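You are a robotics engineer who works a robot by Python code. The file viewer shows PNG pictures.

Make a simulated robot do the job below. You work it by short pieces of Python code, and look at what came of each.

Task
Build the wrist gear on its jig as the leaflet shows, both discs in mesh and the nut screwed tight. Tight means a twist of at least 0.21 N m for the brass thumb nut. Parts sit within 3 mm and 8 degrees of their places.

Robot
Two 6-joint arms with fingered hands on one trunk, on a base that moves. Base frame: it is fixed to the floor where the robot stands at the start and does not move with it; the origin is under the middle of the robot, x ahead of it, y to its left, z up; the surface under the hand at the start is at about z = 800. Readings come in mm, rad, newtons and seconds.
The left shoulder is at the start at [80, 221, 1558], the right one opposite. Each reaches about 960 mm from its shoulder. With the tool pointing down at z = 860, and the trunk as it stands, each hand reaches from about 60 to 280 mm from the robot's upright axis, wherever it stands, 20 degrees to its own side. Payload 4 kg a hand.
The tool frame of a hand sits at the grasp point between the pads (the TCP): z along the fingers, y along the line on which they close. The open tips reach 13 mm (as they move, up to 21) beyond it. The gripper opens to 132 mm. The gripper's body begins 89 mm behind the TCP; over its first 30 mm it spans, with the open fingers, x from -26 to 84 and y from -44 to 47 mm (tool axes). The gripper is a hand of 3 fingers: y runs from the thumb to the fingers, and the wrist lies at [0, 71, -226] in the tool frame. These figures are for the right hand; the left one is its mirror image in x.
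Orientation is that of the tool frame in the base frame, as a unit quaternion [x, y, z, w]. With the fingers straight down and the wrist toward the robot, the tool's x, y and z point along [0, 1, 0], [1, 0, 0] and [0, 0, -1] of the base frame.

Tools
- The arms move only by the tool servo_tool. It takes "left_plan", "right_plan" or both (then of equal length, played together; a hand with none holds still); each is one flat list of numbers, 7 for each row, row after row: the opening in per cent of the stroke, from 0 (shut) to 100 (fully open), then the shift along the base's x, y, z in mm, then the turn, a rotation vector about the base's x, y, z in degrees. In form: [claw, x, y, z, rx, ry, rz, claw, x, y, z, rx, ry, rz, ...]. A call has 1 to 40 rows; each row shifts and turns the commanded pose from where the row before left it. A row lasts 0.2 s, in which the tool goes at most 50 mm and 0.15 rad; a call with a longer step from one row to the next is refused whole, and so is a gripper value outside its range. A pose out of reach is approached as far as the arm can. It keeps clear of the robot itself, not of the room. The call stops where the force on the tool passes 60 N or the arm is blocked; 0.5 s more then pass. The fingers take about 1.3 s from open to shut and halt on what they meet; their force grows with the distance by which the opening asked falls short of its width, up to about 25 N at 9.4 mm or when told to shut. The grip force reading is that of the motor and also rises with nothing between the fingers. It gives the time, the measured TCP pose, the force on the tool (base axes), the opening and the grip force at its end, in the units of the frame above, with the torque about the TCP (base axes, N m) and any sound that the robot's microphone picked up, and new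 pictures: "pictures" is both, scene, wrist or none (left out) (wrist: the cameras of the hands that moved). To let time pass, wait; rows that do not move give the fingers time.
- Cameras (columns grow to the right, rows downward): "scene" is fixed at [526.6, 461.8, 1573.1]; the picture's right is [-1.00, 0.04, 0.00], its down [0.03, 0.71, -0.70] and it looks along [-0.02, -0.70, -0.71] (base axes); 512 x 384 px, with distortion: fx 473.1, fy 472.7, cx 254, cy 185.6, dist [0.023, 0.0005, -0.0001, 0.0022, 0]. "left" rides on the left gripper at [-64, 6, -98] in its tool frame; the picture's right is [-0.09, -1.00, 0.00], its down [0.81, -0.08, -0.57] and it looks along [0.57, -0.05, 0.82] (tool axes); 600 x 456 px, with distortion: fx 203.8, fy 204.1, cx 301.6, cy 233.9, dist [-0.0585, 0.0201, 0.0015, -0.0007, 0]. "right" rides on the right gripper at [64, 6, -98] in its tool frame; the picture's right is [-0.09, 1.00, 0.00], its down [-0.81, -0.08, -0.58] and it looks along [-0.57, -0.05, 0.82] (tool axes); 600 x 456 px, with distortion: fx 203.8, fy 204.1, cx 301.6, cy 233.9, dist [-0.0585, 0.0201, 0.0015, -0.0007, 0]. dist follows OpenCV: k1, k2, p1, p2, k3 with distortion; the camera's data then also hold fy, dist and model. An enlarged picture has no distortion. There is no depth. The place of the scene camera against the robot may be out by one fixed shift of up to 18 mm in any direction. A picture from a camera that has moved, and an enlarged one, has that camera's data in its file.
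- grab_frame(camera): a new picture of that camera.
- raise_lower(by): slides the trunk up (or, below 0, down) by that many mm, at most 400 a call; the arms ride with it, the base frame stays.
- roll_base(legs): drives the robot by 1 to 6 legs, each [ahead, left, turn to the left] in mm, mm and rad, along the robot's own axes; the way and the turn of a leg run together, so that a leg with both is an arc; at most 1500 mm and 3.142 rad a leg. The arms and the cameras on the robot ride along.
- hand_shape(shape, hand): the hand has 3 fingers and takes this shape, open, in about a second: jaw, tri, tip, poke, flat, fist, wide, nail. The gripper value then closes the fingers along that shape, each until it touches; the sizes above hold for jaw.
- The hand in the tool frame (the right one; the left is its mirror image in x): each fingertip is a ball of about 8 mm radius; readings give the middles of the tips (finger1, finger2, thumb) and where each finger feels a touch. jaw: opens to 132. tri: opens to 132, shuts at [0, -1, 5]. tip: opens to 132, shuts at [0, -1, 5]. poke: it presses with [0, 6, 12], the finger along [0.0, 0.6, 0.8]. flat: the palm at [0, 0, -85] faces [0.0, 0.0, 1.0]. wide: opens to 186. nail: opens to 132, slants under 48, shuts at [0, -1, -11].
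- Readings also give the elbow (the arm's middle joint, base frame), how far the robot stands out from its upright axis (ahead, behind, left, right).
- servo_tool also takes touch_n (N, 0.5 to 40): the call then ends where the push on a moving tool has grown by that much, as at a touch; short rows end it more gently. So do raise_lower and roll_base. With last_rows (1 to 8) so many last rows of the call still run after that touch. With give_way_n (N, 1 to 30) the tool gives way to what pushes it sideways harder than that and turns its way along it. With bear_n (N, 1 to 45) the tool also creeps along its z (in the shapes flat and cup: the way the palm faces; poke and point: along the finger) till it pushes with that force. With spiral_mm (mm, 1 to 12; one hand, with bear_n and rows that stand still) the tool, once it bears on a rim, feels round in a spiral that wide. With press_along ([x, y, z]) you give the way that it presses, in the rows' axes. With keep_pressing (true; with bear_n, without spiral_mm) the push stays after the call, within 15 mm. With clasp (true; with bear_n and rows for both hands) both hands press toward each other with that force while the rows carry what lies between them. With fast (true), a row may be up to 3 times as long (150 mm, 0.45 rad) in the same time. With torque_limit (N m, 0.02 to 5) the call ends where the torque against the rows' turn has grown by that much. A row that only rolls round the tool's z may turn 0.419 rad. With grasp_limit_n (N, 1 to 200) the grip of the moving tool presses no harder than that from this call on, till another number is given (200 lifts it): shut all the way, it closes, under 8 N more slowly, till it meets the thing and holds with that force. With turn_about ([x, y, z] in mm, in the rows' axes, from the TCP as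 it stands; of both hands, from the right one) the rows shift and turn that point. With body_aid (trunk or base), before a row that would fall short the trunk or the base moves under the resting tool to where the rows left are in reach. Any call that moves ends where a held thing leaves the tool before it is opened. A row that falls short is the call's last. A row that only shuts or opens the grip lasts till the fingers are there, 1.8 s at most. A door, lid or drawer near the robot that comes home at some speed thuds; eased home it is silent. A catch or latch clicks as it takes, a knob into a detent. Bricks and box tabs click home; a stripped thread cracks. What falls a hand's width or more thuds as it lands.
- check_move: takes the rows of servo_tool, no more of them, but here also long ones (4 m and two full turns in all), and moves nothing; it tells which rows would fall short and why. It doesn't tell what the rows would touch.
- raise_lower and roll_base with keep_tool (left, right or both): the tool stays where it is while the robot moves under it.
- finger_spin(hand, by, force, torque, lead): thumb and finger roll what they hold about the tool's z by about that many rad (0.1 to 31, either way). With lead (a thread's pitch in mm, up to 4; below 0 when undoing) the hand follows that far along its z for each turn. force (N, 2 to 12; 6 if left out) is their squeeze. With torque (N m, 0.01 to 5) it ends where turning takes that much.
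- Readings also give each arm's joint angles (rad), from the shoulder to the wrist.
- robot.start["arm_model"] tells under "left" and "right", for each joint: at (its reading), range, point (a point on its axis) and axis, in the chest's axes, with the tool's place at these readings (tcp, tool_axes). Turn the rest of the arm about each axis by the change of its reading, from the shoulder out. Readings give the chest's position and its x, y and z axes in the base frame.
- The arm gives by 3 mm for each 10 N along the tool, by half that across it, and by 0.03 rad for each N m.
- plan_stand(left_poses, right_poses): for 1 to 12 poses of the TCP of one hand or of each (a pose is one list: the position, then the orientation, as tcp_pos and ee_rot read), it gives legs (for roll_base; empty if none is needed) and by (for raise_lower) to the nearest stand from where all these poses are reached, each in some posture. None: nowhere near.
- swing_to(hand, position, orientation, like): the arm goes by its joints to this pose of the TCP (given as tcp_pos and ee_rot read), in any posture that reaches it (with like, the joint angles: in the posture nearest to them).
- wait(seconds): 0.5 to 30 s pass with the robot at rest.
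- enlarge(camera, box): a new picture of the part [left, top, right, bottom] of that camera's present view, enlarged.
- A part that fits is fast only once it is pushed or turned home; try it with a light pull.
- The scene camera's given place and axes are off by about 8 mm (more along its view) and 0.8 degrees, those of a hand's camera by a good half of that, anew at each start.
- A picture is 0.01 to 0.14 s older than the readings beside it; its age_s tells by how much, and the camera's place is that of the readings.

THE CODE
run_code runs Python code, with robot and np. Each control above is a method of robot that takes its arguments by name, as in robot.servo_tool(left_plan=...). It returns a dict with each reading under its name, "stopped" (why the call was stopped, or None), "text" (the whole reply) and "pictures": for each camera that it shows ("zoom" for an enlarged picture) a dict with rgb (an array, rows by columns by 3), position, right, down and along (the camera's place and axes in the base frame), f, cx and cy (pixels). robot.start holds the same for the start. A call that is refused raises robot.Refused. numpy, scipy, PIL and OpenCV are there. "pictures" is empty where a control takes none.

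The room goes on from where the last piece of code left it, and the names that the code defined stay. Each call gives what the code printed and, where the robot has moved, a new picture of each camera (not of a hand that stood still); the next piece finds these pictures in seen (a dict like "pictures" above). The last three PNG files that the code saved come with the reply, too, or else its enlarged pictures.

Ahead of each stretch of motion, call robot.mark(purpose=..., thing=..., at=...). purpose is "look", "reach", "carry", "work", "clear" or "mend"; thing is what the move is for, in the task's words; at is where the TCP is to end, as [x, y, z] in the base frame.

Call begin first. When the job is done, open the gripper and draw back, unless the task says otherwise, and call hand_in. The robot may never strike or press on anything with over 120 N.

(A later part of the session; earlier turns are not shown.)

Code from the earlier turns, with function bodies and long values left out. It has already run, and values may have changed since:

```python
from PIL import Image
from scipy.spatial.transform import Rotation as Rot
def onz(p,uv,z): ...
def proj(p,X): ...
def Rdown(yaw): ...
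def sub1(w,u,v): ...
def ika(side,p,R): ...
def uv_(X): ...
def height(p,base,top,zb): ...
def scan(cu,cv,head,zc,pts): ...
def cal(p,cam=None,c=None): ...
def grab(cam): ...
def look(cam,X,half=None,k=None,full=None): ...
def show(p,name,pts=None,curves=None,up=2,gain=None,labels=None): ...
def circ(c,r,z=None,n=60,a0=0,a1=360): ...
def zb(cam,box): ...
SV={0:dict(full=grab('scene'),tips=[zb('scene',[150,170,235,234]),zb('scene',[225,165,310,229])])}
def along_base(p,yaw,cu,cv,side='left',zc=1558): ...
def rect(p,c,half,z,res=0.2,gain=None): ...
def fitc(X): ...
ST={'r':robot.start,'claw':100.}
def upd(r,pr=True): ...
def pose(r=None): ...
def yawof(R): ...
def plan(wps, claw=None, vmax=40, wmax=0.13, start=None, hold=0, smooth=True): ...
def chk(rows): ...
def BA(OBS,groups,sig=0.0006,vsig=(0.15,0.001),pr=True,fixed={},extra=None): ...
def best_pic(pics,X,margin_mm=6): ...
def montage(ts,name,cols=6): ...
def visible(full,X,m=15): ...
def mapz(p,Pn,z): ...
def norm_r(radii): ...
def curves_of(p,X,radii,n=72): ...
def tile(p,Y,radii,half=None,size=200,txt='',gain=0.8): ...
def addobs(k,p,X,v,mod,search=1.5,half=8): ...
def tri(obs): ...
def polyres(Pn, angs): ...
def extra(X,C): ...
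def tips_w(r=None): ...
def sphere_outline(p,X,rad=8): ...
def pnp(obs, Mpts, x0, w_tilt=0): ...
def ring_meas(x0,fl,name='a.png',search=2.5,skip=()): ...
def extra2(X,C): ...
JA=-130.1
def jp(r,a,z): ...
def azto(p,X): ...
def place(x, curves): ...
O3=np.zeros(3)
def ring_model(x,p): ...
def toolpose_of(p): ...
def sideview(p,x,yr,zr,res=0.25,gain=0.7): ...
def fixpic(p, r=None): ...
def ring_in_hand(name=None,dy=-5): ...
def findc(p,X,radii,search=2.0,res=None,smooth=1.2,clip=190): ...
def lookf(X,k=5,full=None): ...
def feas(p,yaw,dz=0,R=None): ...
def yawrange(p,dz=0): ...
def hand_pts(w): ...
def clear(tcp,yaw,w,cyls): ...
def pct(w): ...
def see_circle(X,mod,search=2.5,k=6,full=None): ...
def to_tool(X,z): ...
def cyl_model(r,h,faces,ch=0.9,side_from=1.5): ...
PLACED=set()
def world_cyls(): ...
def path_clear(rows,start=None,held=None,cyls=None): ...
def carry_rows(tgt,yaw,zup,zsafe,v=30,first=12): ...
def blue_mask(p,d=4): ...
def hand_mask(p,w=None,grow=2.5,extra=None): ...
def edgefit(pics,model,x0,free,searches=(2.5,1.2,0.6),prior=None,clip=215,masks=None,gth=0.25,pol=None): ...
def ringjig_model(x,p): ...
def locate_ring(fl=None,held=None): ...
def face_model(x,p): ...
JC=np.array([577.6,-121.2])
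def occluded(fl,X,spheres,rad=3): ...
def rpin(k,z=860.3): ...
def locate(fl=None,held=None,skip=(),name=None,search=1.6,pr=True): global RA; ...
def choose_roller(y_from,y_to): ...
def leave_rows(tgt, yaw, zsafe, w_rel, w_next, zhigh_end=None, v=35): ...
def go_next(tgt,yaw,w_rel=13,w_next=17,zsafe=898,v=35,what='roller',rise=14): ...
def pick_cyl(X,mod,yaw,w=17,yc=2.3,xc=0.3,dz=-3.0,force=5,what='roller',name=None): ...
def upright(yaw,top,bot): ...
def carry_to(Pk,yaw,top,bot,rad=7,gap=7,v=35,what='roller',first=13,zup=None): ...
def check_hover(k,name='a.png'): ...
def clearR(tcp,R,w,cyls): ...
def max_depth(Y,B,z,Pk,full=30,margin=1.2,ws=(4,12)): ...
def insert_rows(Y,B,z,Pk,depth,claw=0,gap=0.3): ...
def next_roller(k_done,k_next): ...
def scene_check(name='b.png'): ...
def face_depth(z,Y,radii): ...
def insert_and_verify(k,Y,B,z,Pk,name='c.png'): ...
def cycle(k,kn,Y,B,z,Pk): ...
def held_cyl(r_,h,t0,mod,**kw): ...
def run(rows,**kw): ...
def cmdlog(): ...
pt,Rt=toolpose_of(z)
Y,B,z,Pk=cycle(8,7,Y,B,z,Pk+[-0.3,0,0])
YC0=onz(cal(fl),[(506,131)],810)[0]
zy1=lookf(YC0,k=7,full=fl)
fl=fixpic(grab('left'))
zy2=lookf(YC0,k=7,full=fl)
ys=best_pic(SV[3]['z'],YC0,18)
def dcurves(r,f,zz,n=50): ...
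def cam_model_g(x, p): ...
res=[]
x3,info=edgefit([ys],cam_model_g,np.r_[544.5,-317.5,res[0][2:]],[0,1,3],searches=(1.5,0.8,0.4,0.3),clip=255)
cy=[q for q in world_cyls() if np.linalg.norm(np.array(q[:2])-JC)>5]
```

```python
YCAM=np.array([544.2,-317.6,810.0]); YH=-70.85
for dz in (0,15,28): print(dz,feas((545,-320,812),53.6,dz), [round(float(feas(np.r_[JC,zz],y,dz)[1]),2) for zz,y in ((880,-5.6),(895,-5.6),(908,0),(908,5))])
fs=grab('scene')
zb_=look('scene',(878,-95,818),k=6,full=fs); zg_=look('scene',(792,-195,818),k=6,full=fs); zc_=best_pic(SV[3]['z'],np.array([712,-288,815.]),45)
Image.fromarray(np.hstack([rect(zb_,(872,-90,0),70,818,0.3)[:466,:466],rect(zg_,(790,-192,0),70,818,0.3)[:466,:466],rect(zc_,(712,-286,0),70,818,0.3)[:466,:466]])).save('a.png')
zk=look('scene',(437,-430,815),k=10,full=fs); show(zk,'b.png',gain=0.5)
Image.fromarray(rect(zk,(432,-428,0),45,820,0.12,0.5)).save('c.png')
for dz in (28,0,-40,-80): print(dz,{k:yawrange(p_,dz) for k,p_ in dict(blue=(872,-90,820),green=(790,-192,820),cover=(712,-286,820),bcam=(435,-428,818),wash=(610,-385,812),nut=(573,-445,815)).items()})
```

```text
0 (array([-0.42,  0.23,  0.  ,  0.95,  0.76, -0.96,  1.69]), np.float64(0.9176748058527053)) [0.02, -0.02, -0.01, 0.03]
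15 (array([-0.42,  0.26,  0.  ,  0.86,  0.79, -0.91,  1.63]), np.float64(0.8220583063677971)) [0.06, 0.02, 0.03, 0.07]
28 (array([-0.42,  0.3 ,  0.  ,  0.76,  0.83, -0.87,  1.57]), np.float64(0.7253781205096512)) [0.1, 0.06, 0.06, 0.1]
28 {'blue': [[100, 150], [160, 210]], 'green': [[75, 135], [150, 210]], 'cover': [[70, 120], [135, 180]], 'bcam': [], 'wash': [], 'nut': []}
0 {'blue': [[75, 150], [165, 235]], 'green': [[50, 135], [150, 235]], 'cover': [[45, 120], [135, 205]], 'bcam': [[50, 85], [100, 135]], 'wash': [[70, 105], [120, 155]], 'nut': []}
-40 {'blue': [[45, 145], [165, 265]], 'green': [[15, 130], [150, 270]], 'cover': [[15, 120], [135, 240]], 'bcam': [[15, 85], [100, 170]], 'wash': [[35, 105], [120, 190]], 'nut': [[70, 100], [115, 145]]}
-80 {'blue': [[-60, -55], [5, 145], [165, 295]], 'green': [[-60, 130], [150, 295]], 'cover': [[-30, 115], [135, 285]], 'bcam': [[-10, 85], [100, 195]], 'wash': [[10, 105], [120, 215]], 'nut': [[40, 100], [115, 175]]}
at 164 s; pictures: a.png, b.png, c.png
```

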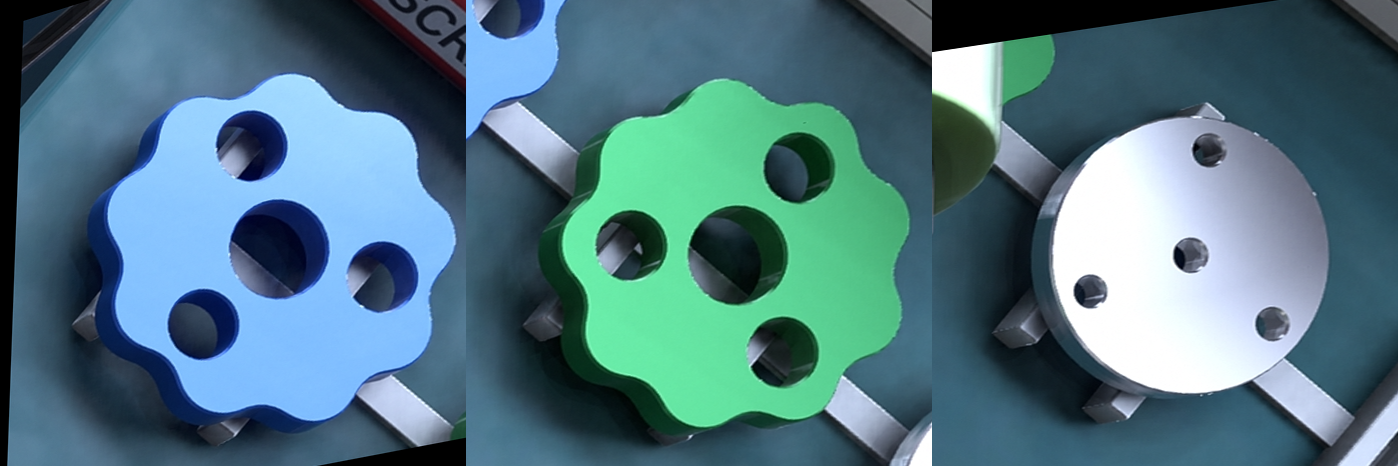

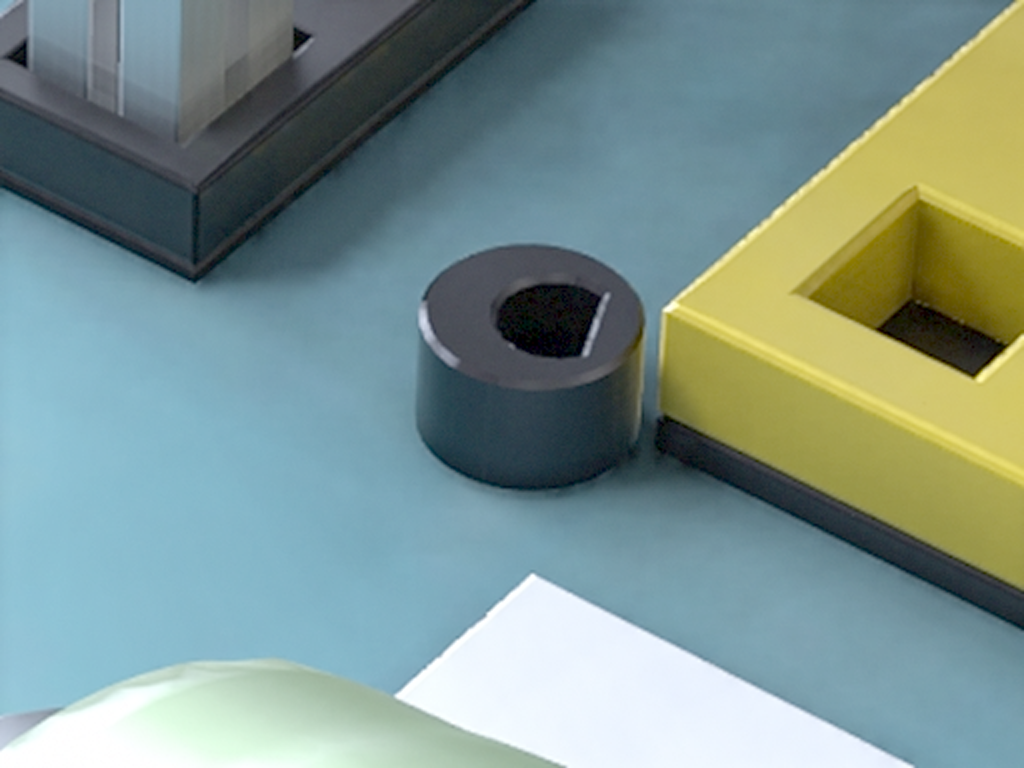

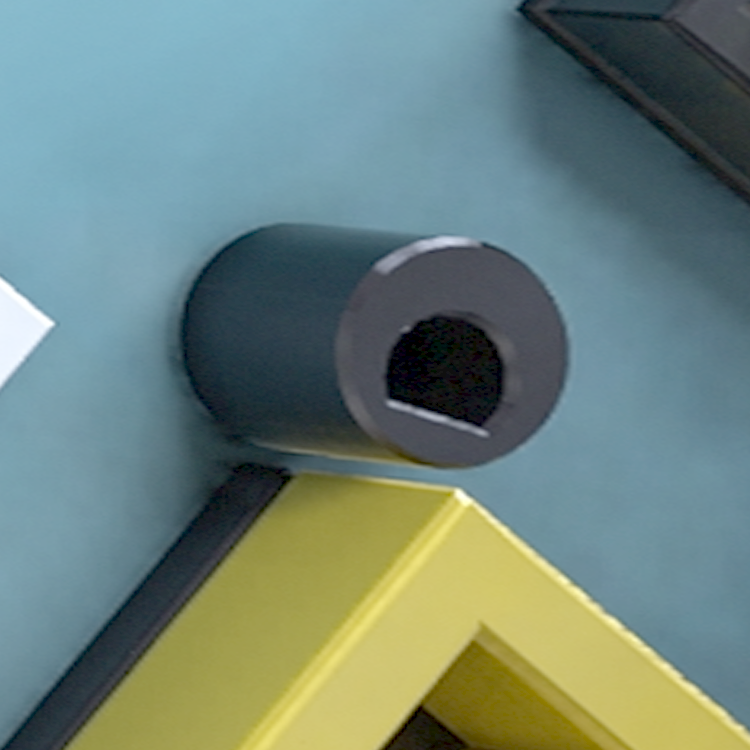

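```python
robot.mark(purpose='clear',thing='roller',at=[607,-172,884])
run([[pct(12),0,0,0,0,0,0]])
r=upd(robot.raise_lower(by=28,keep_tool='right')); print(r['right_tcp_pos'],r['chest position'],r['trunk travel left (down, up)'])
yawp=-5.6-(JA-YH); print(yawp)
cc=YCAM+3*np.array([np.cos(np.radians(YH)),np.sin(np.radians(YH)),0])
tgt=np.r_[cc[:2],838]-Rdown(yawp)@[0.3,1.5,0]; p,R=pose()
rows=plan([(p+[-4,-14,6],yawp,pct(16),14),((553,-290,880),yawp,pct(34),32),(np.r_[tgt[:2],862],yawp,pct(34),22),(tgt,yawp,pct(34),14)],hold=2); print(path_clear(rows))
assert path_clear(rows).min()>3
robot.mark(purpose='reach',thing='yellow cam',at=[float(v) for v in tgt-[0,0,25]])
r=run(rows); print(r['left_fingertips'])
def cam_model(e,h=9.6):
    return lambda x,p: cam_model_g(np.r_[x[:6],13.15,e,8.15,5.35,13.97,h-0.85],p)
ycam_model=cam_model(3)
def fit_part(model,x0,free,k=5,searches=(2.0,1.0,0.5,0.3),prior=None,name=None,mask=True,center=None,fl=None,grow=1.5,gain=None,gth=0.25):
    fl=fl or fixpic(grab('left')); z=lookf(np.array(x0[:3]) if center is None else center,k=k,full=fl); m=[hand_mask(z,grow=grow)] if mask else None
    x,info=edgefit([z],model,x0,free,searches=searches,masks=m,prior=prior,clip=255,gth=gth)
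    if name: show(z,name,curves=model(x,z),gain=gain)
    return x,info,z
x,info,z=fit_part(ycam_model,[*YCAM,YH,0,0],[0,1,2,3],name='a.png',prior=lambda x:[(x[2]-810)/0.5]); print(x,info,to_tool(x[:3],z))
scene_check()
```

```text
t 165.0 stop None p [ 607.  -172.1  855.4] yaw 49.1 tilt [2.33 2.31] F [-0.4, 0.7, -0.2] T [0.0, -0.01, 0.01] open 10.7 g 0.0
    {'left_mean force': [-0.11, -0.07, 0.52], 'right_mean force': [-0.04, -0.2, 0.06], "left joints allow a turn about the tool's z of": [1.396, -1.047]}
t 166.2 stop None p [ 607.4 -170.6  884.4] yaw 49.1 tilt [2.33 2.31] F [0.4, 0.8, 0.3] T [0.04, 0.02, 0.02] open 11.0 g 0.0
[231.8, -618.5, 941.1] [201.3, 0.9, 1585.5] [-839.0, 1.0]
53.65
[12. 14. 16. 20. 33. 26. 23. 24. 22. 20. 20. 20.]
t 168.6 stop None p [ 544.2 -324.9  838.9] yaw 53.9 tilt [-0.11  0.4 ] F [1.0, -0.3, -0.4] T [0.01, 0.0, -0.02] open 32.5 g 0.0
    {'left_mean force': [0.1, 0.02, -0.57], 'right_mean force': [-0.1, -0.32, 0.23], "left joints allow a turn about the tool's z of": [1.047, -0.873]}
[[-12.0, 24.9, 4.1], [12.0, 25.0, 4.9], [0.2, -25.7, 4.2]]
[ 545.99 -318.11  810.5   -69.66    0.      0.  ] (159, 165, 0.039) [ 1.51  5.79 28.46]
at 169 s; pictures: scene, left, a.png, b.png
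```

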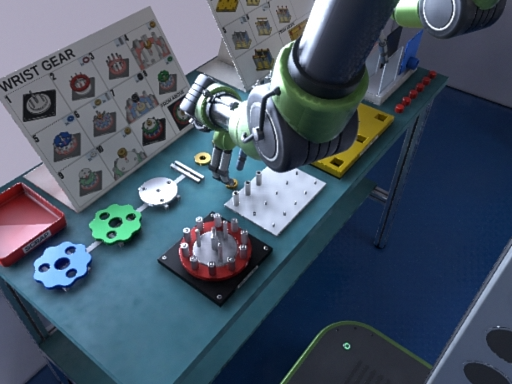

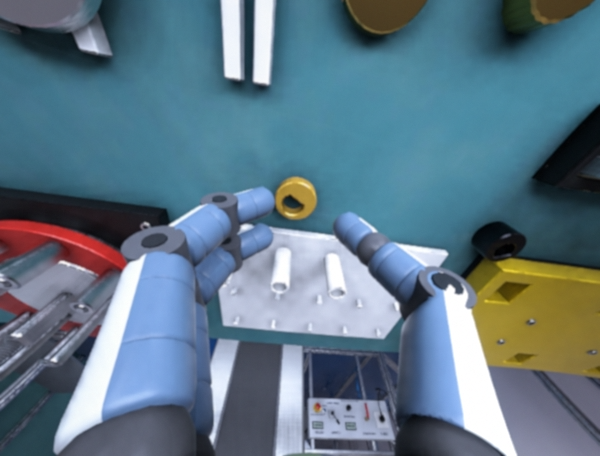

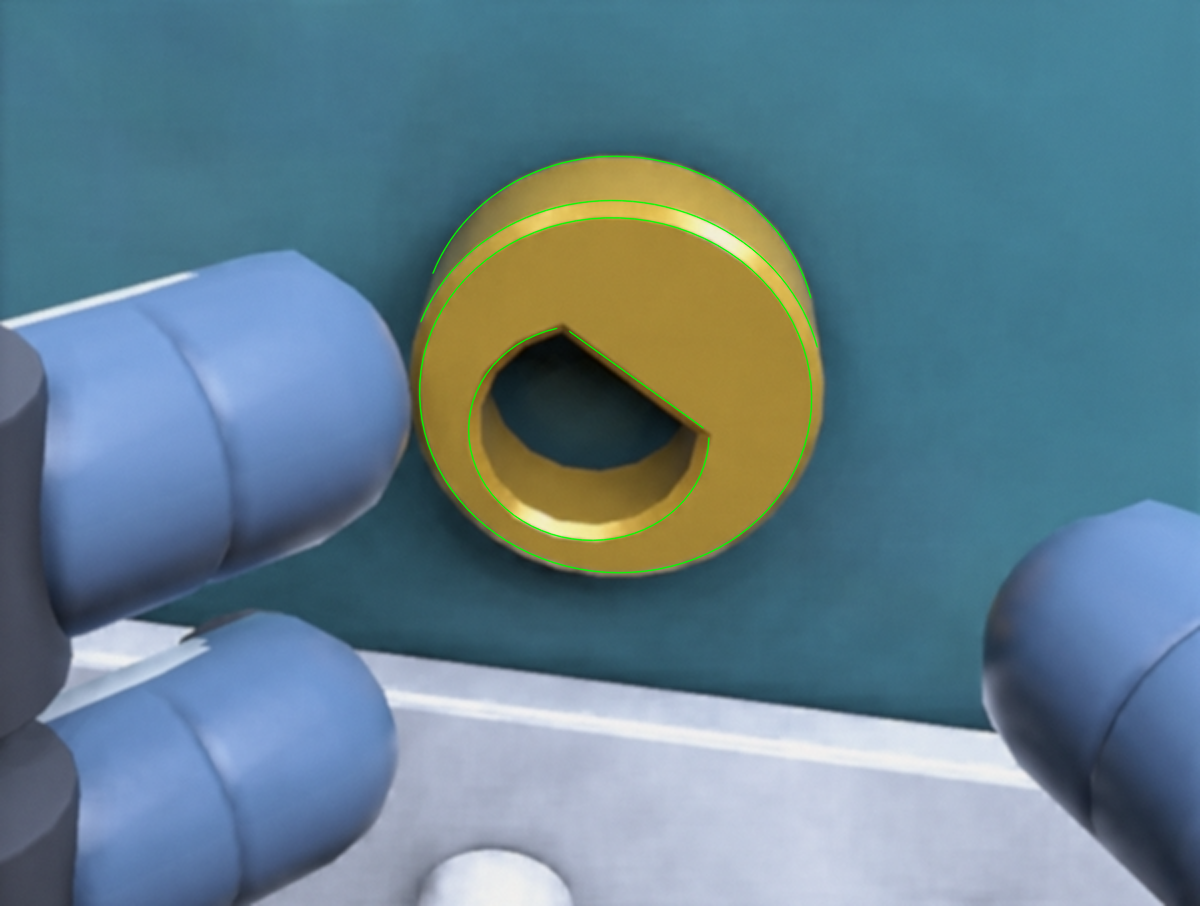

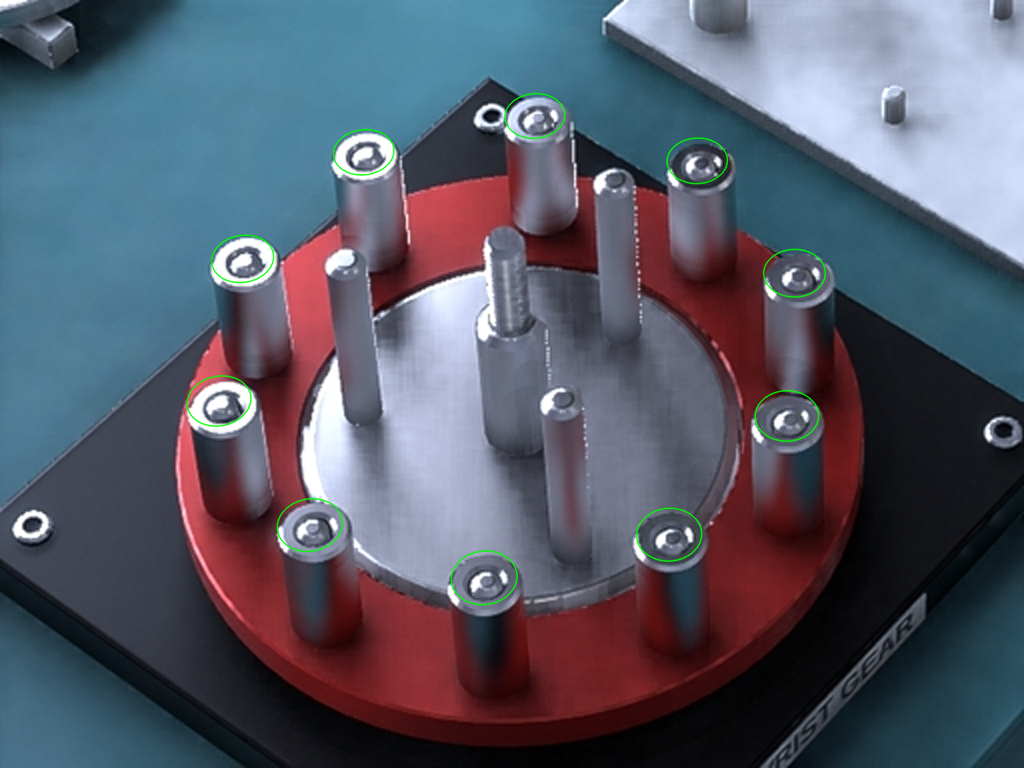

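```python
def cam_centre(x,e): return x[:3]+e*np.array([np.cos(np.radians(x[3])),np.sin(np.radians(x[3])),0])
pt,Rt=toolpose_of(z); yawp=-5.6-(JA-x[3]); cc=cam_centre(x,3)
tgt=np.r_[cc[:2],817.5]-Rdown(yawp)@[0.2,1.5,0]
rows=plan([(np.r_[tgt[:2],830],yawp,pct(32),5),(tgt,yawp,pct(32),5)],start=(pt,Rt),smooth=False)
rows=np.vstack([rows,[[pct(32),0,0,-1,0,0,0]]*8])
r=run(rows,touch_n=2); print(r['left_fingertips'])
x,info,z=fit_part(ycam_model,x,[0,1,2,3],prior=lambda x:[(x[2]-810)/1.0]); print(x,info,'centre in tool',to_tool(cam_centre(x,3),z))
```

```text
t 170.9 stop stopped in row 9 (left hand): the force on the tool changed by as much as was asked; the commanded pose now lies on the row's line, as far along as the tool got p [ 547.6 -321.8  813.8] yaw 54.8 tilt [ 0.22 -0.07] F [-0.3, -0.4, 0.1] T [-0.01, 0.02, 0.02] open 31.5 g 0.1
    {'left_touch': [None, None, [3.8, -27.1, 15.5]], "left joints allow a turn about the tool's z of": [0.698, -0.698], 'stopped in row 9 (left hand)': "the force on the tool changed by as much as was asked; the commanded pose now lies on the row's line, as far along as the tool got"}
[[-12.1, 24.1, 4.8], [12.0, 24.1, 4.5], [0.5, -24.9, 4.1]]
[ 546.24 -317.85  810.85  -69.9     0.      0.  ] (173, 178, 0.061) centre in tool [1.02 0.91 3.49]
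at 171 s; pictures: scene, left, 713_zoom.png
```

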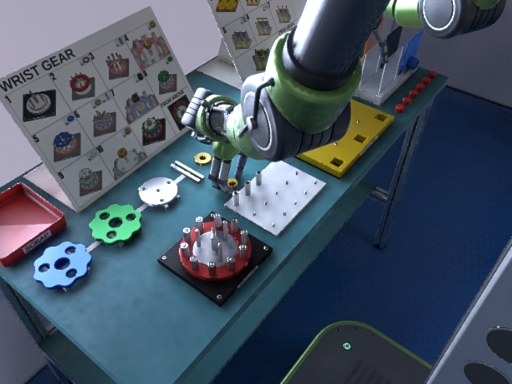

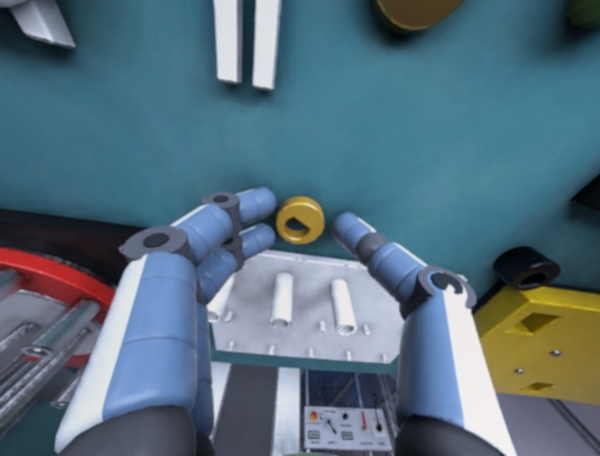

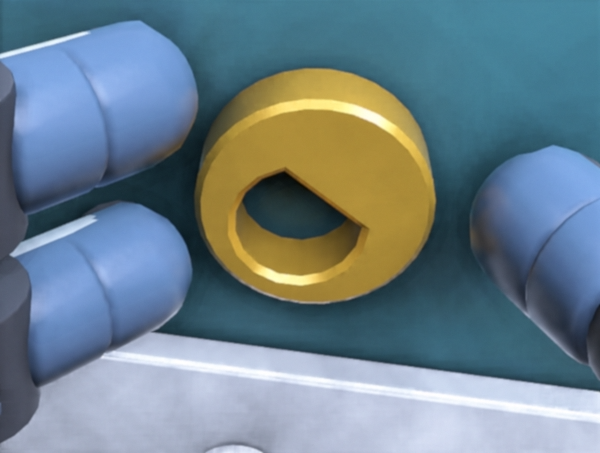

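```python
r=run([[0,0,0,0,0,0,0]]*2,grasp_limit_n=4,bear_n=4); print(r['left_fingertips'])
def held_fit(model,xt,k=5,name=None,searches=(2.0,1.0,0.5,0.3),zsig=1.5,fl=None,center=None,**kw):
    # xt: previous estimate in the tool frame: (position(3), heading relative to the hand's yaw)
    fl=fl or fixpic(grab('left')); pt,Rt=toolpose_of(fl); X0=pt+Rt@xt[:3]
    x,info,z=fit_part(model,[*X0,yawof(Rt)+xt[3],0,0],range(6),k=k,name=name,searches=searches,fl=fl,prior=lambda x:[(x[2]-X0[2])/zsig,x[4]/6,x[5]/6],center=center,**kw)
    t=np.r_[to_tool(x[:3],z),x[3]-yawof(Rt)]; print('held',x,info,'tool',t); return x,t,z
xt=np.r_[to_tool(x[:3],z),x[3]-yawof(toolpose_of(z)[1])]
x,xt,z=held_fit(ycam_model,xt)
robot.mark(purpose='carry',thing='yellow cam',at=[548,-322,823])
r=run([[0,0,0,4,0,0,0],[0,0,0,5,0,0,0],[0,0,0,0,0,0,0],[0,0,0,0,0,0,0],[0,0,0,0,0,0,0]]); print(r['left_fingertips'])
x,xt,z=held_fit(ycam_model,xt,name='a.png')
```

```text
t 172.5 stop None p [ 547.4 -321.8  813.5] yaw 55.0 tilt [ 0.48 -0.39] F [-0.1, -0.9, 3.6] T [-0.06, 0.05, -0.01] open 21.6 g 3.6
    {'left_mean force': [-0.24, -0.5, 2.74], 'left_touch': [[-7.0, 13.7, 6.1], [9.9, 14.3, 7.8], [0.9, -16.2, 8.5]], 'right_mean force': [0.09, -0.1, 0.35], "left joints allow a turn about the tool's z of": [0.698, -0.698]}
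[[-12.1, 18.3, 4.9], [11.7, 18.4, 5.2], [0.0, -20.3, 4.8]]
held [ 545.9  -318.98  811.58  -67.37   -0.19    0.13] (140, 140, 0.078) tool [   3.08    1.58    2.87 -122.31]
t 173.9 stop stopped in row 5 (left hand): the held thing left the tool; the commanded pose is now the measured one p [ 547.6 -322.5  822. ] yaw 54.9 tilt [ 0.4  -0.25] F [-0.1, 0.4, 0.9] T [-0.03, 0.0, -0.01] open 9.6 g 1.1
    {'left_mean force': [-0.29, 0.25, 0.45], 'left_touch': [[-6.7, 11.2, 14.4], [7.3, 12.1, 13.7], [2.8, -13.1, 13.9]], 'right_mean force': [0.33, -0.18, -0.15], "left joints allow a turn about the tool's z of": [0.873, -0.873], 'stopped in row 5 (left hand)': 'the held thing left the tool; the commanded pose is now the measured one'}
[[-11.8, 13.4, 5.1], [11.9, 13.2, 4.9], [-0.5, -13.6, 3.9]]
held [ 546.07 -320.67  819.82 -101.5     0.26    2.13] (33, 33, 0.054) tool [   2.67    1.08    2.84 -156.43]
at 174 s; pictures: scene, left, a.png
```

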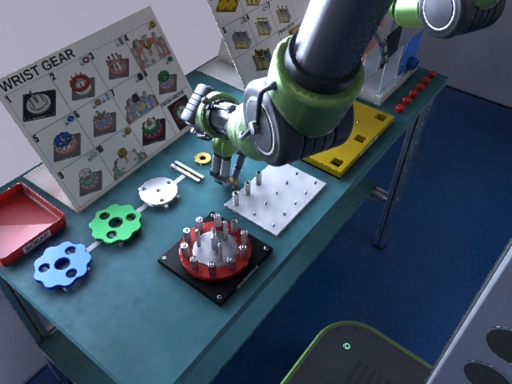

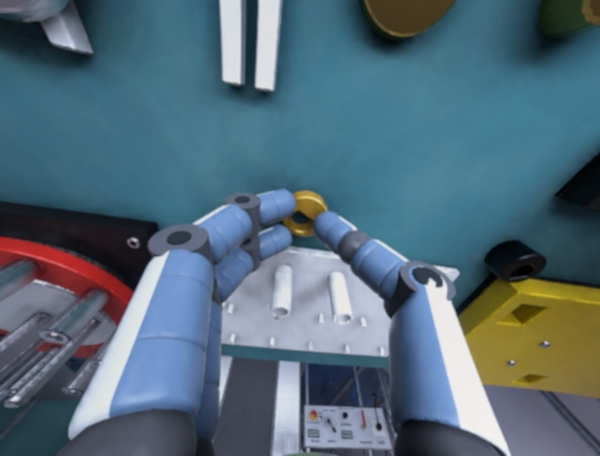

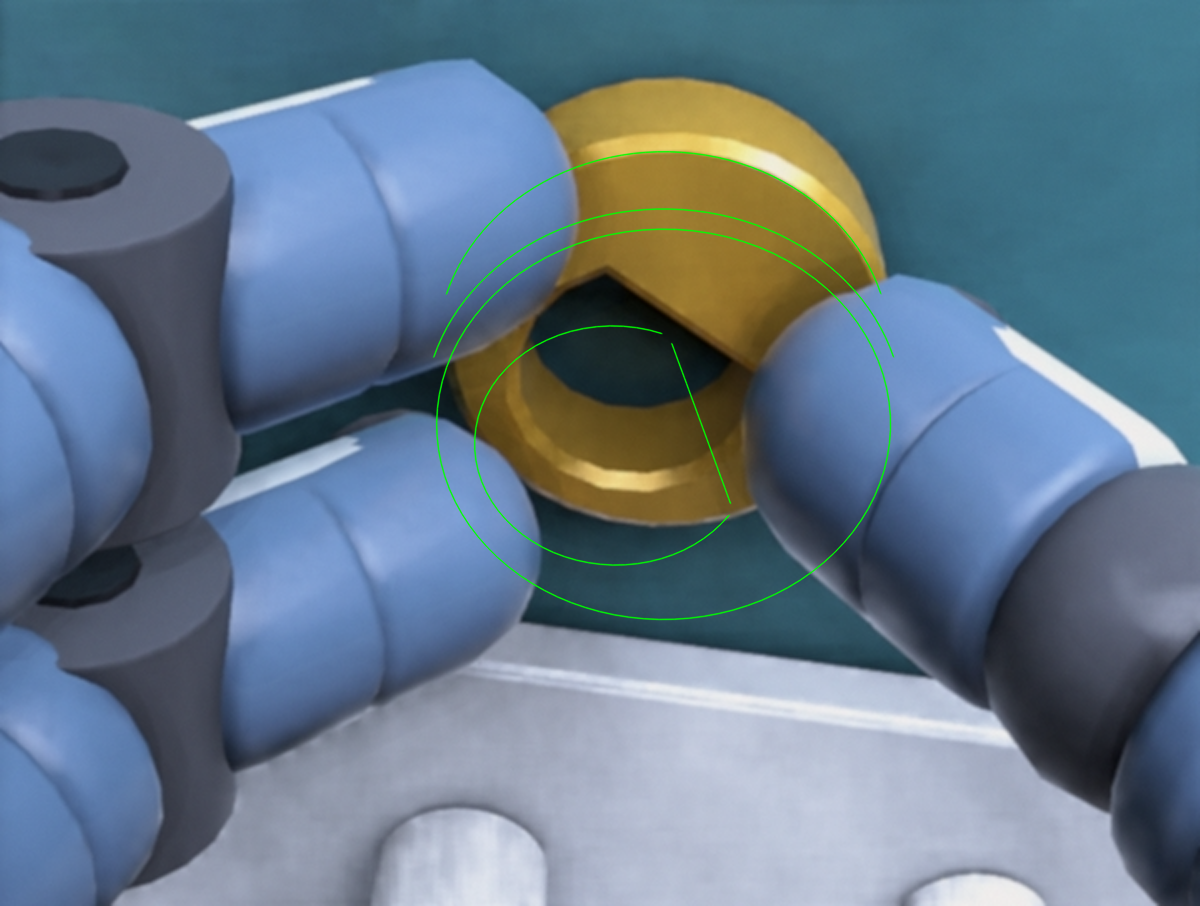

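```python
robot.mark(purpose='mend',thing='yellow cam',at=[547.6,-322,836])
r=run([[pct(14),0,0,7,0,0,0],[pct(24),0,0,7,0,0,0]])
r=upd(robot.hand_shape(shape='nail',hand='left')); print(r['left_fingertips']); ST['claw']=100
r=run([[pct(38),0,0,0,0,0,0]]); print(r['left_fingertips'])
fl=fixpic(grab('left'))
x,info,z=fit_part(ycam_model,[545.9,-319,810.5,-67.4,0,0],[0,1,2,3],k=3.5,mask=False,fl=fl,prior=lambda x:[(x[2]-810.3)/0.5]); print(x,info,'centre in tool',to_tool(cam_centre(x,3),z))
T=tips_w(); show(z,'a.png',curves=ycam_model(x,z)+[sphere_outline(z,t) for t in T])
Image.fromarray(np.hstack([sideview(fl,0,(-80,0),(-90,20),res=0.15),sideview(fl,-12,(0,80),(-90,20),res=0.15)])).save('c.png')
zs=look('scene',pose()[0],k=7); show(zs,'b.png',gain=0.7,curves=[sphere_outline(zs,t) for t in T])
```

```text
t 175.0 stop None p [ 547.6 -321.5  836.4] yaw 54.9 tilt [ 0.4  -0.25] F [0.5, -0.7, 0.9] T [0.03, -0.01, -0.01] open 23.5 g 0.0
    {"left joints allow a turn about the tool's z of": [1.047, -0.873]}
t 175.9 stop None p [ 548.  -321.8  836.5] yaw 54.9 tilt [ 0.4  -0.25] F [0.0, -0.1, -0.2] T [0.03, -0.02, -0.01] open 130.5 g 0.2
[[-12.0, 71.9, 6.1], [11.9, 71.9, 6.5], [-0.4, -72.5, 5.0]]
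t 178.4 stop None p [ 548.  -321.8  836.5] yaw 54.9 tilt [ 0.4  -0.25] F [0.2, -0.7, 0.1] T [-0.02, -0.01, -0.03] open 38.0 g 0.0
    {'left_mean force': [-0.01, 0.1, 0.1], 'right_mean force': [-0.15, 0.11, -0.07], "left joints allow a turn about the tool's z of": [1.047, -0.873]}
[[-11.9, 26.7, -10.4], [11.8, 27.9, -10.7], [0.3, -27.7, -11.2]]
[ 544.65 -320.03  810.67  -69.02    0.      0.  ] (106, 116, 0.062) centre in tool [ 2.08 -2.3  25.62]
at 178 s; pictures: scene, left, a.png, c.png, b.png
```

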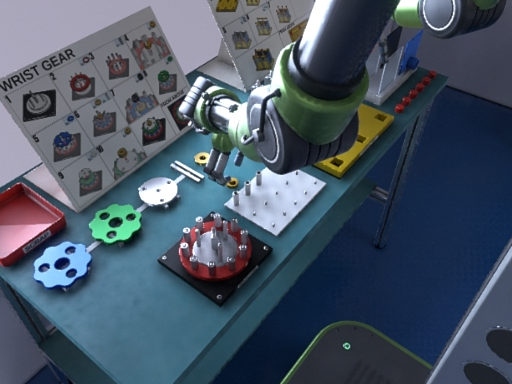

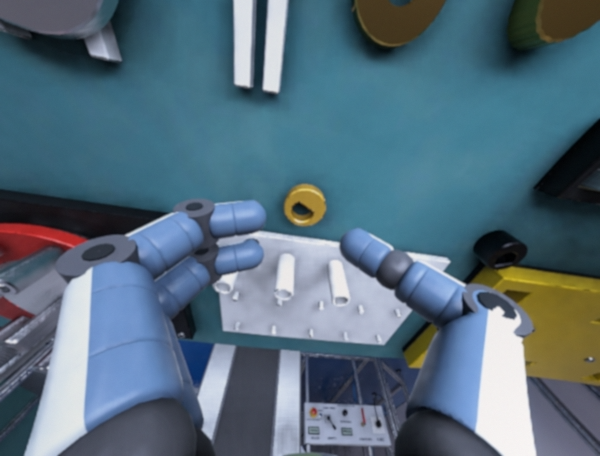

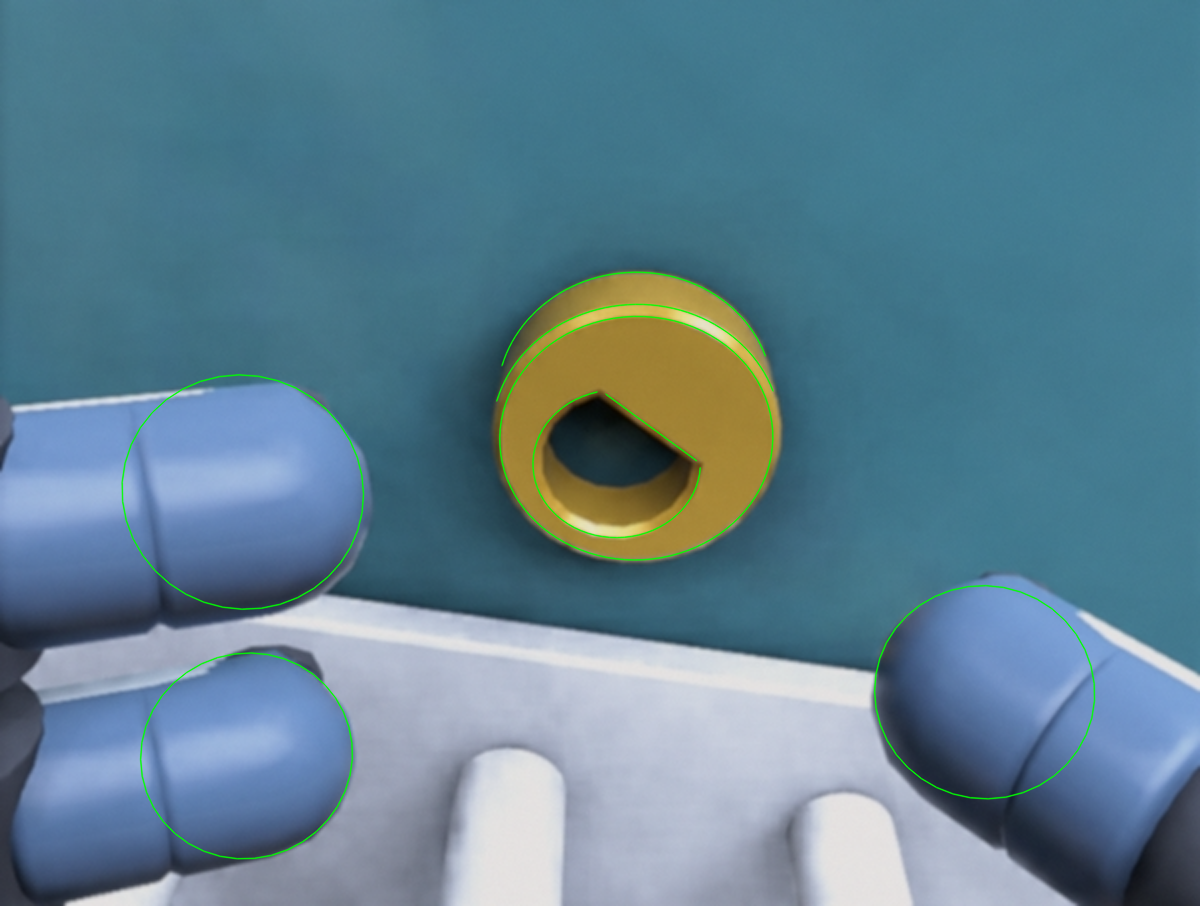

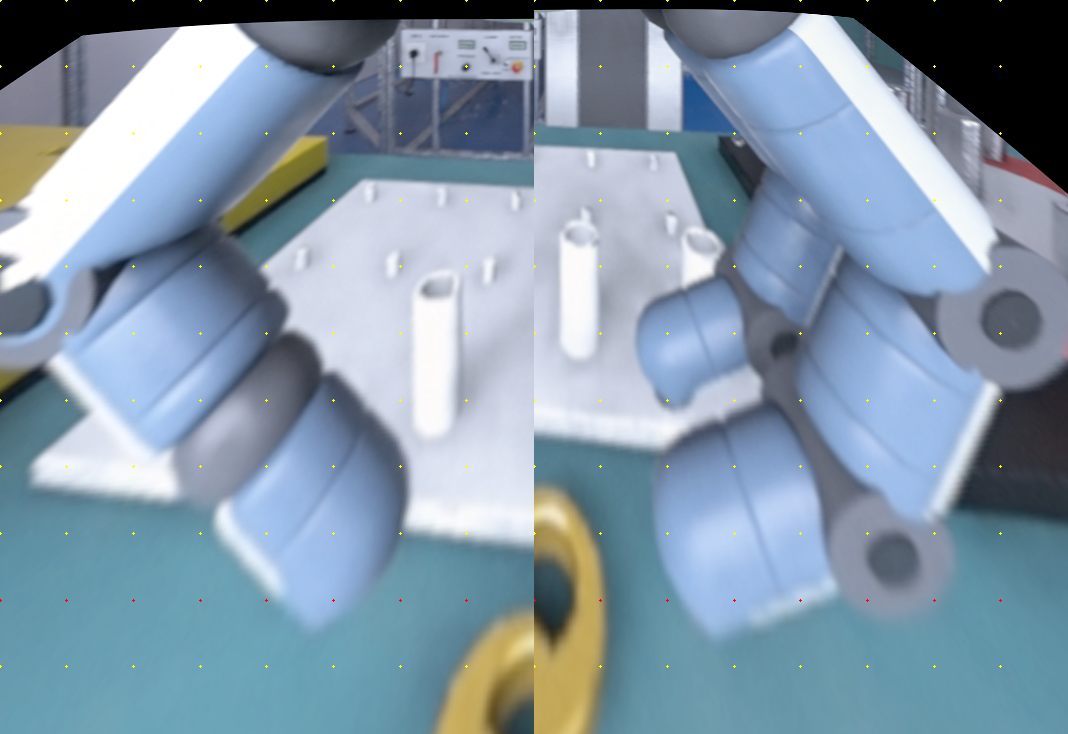

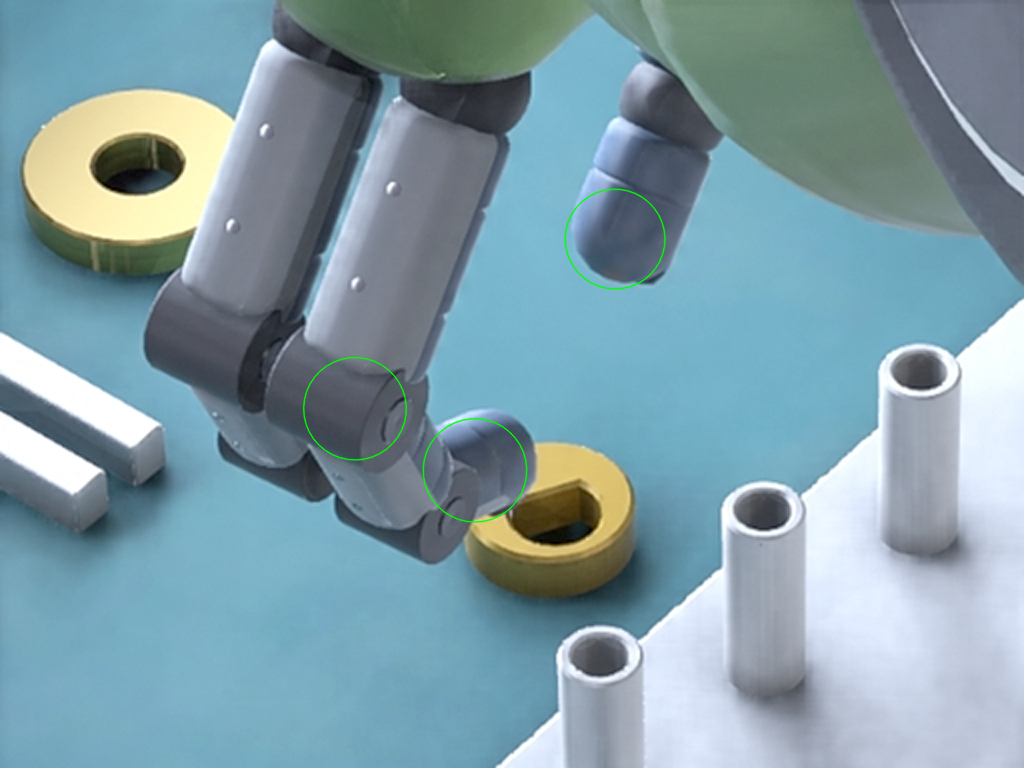

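```python
_hp_tip=hand_pts
def _hp_nail(w):
    out=[]
    def seg(a,b,ra,rb,n=6):
        for t in np.linspace(0,1,n): out.append([*(np.array(a)*(1-t)+np.array(b)*t),ra*(1-t)+rb*t])
    for x in (-12,12):
        tip=(x,8+w/2,-10.7); dip=(x,8+w/2+19,-23); pip=(x,51+0.2*w,-53)
        seg(tip,dip,8,9.3); seg(dip,pip,9.3,10.3); seg(pip,(x,30,-90),10.3,10.5)
    tip=(0,-9-w/2,-11); dip=(0,-9-w/2-17,-28); pip=(0,-55-0.2*w,-55)
    seg(tip,dip,8.7,9.5); seg(dip,pip,9.5,11); seg(pip,(0,-30,-90),11,11)
    for x in (-15,-9,9,15): out.append([x,8+w/2-1,-2,2.5])
    for x in (-3,3): out.append([x,-9-w/2-1.5,-2,2.5])
    return np.array(out)
def hand_pts(w): return _hp_nail(w) if ST['r']['left_shape']=='nail' else _hp_tip(w)
pt,Rt=toolpose_of(z); yawp=-5.6-(JA-x[3]); cc=cam_centre(x,3)
tgt=np.r_[cc[:2],x[2]-4.0]-Rdown(yawp)@[0.3,-0.6,0]
robot.mark(purpose='mend',thing='yellow cam',at=[float(v) for v in tgt])
rows=plan([(np.r_[tgt[:2],825],yawp,pct(33),7),(tgt,yawp,pct(33),6)],start=(pt,Rt),smooth=False,hold=2)
r=run(rows); print(r['left_fingertips'])
x,info,z=fit_part(ycam_model,x,[0,1,2,3],prior=lambda x:[(x[2]-810.5)/0.7],name='a.png'); print(x,info,'centre in tool',to_tool(cam_centre(x,3),z))
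```

```text
t 180.0 stop None p [ 544.8 -322.5  806.6] yaw 55.3 tilt [0.14 0.08] F [-0.1, -0.5, -0.6] T [-0.02, -0.01, 0.02] open 33.6 g 0.0
    {'left_mean force': [0.16, -0.04, -0.14], 'right_mean force': [0.1, -0.15, 0.48], "left joints allow a turn about the tool's z of": [0.524, -0.698]}
[[-12.5, 24.0, -11.4], [12.1, 25.1, -11.5], [0.1, -25.1, -11.4]]
[ 544.16 -319.93  810.89  -67.21    0.      0.  ] (180, 181, 0.058) centre in tool [-0.94  0.65 -4.01]
at 180 s; pictures: scene, left, a.png
```

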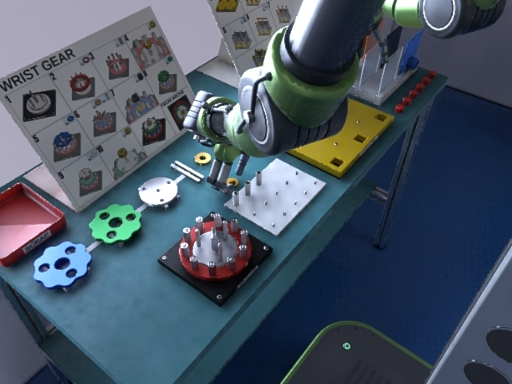

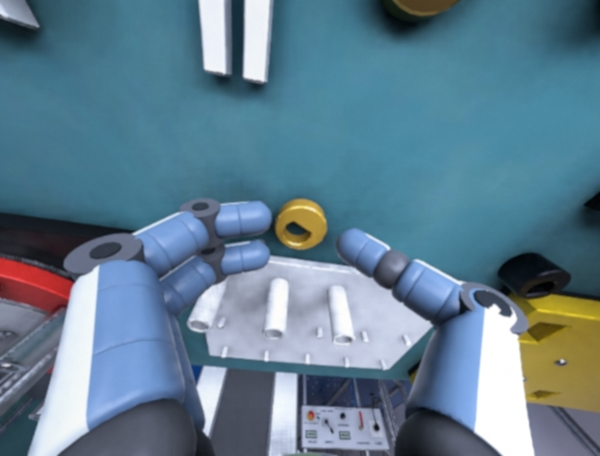

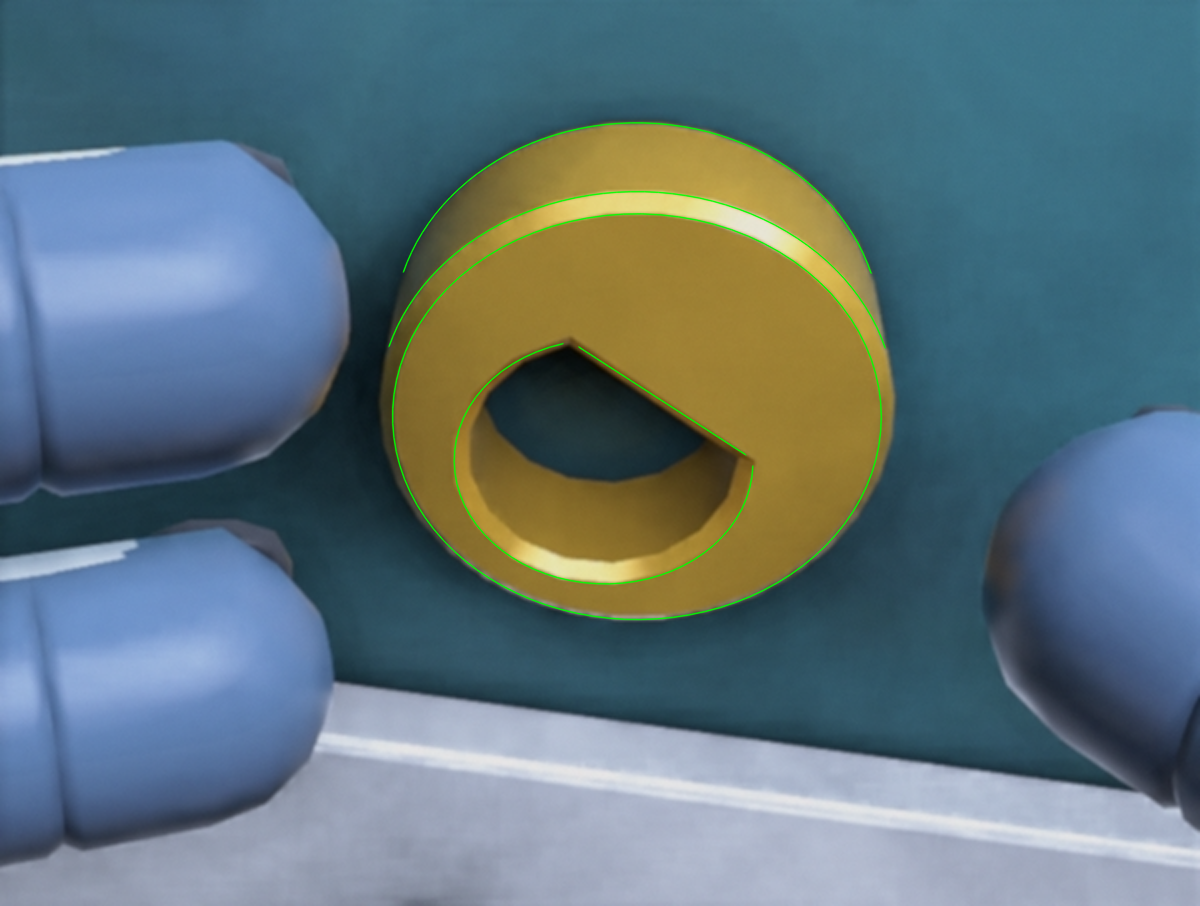

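```python
r=run([[0,0,0,0,0,0,0]]*2,grasp_limit_n=7); print(r['left_fingertips'])
xt=np.r_[to_tool(x[:3],z),x[3]-yawof(toolpose_of(z)[1])]+[0.8,-1,0,0]
x,xt,z=held_fit(ycam_model,xt,name='a.png',grow=0.8,k=6)
```

```text
t 182.3 stop None p [ 545.  -322.5  806.6] yaw 55.3 tilt [0.14 0.08] F [0.4, 0.6, 0.4] T [-0.02, 0.01, -0.01] open 0.1 g 7.5
    {'left_mean force': [0.01, 0.04, 0.07], 'right_mean force': [-0.25, 0.28, 0.13], "left joints allow a turn about the tool's z of": [0.524, -0.698]}
[[-12.5, 2.9, -11.1], [12.1, 4.0, -12.1], [0.2, -5.8, -13.2]]
held [ 548.77 -317.58  811.04  -72.65    4.04    3.61] (12, 12, 0.049) tool [  -0.72    6.66   -4.15 -128.  ]
at 182 s; pictures: scene, left, a.png
```

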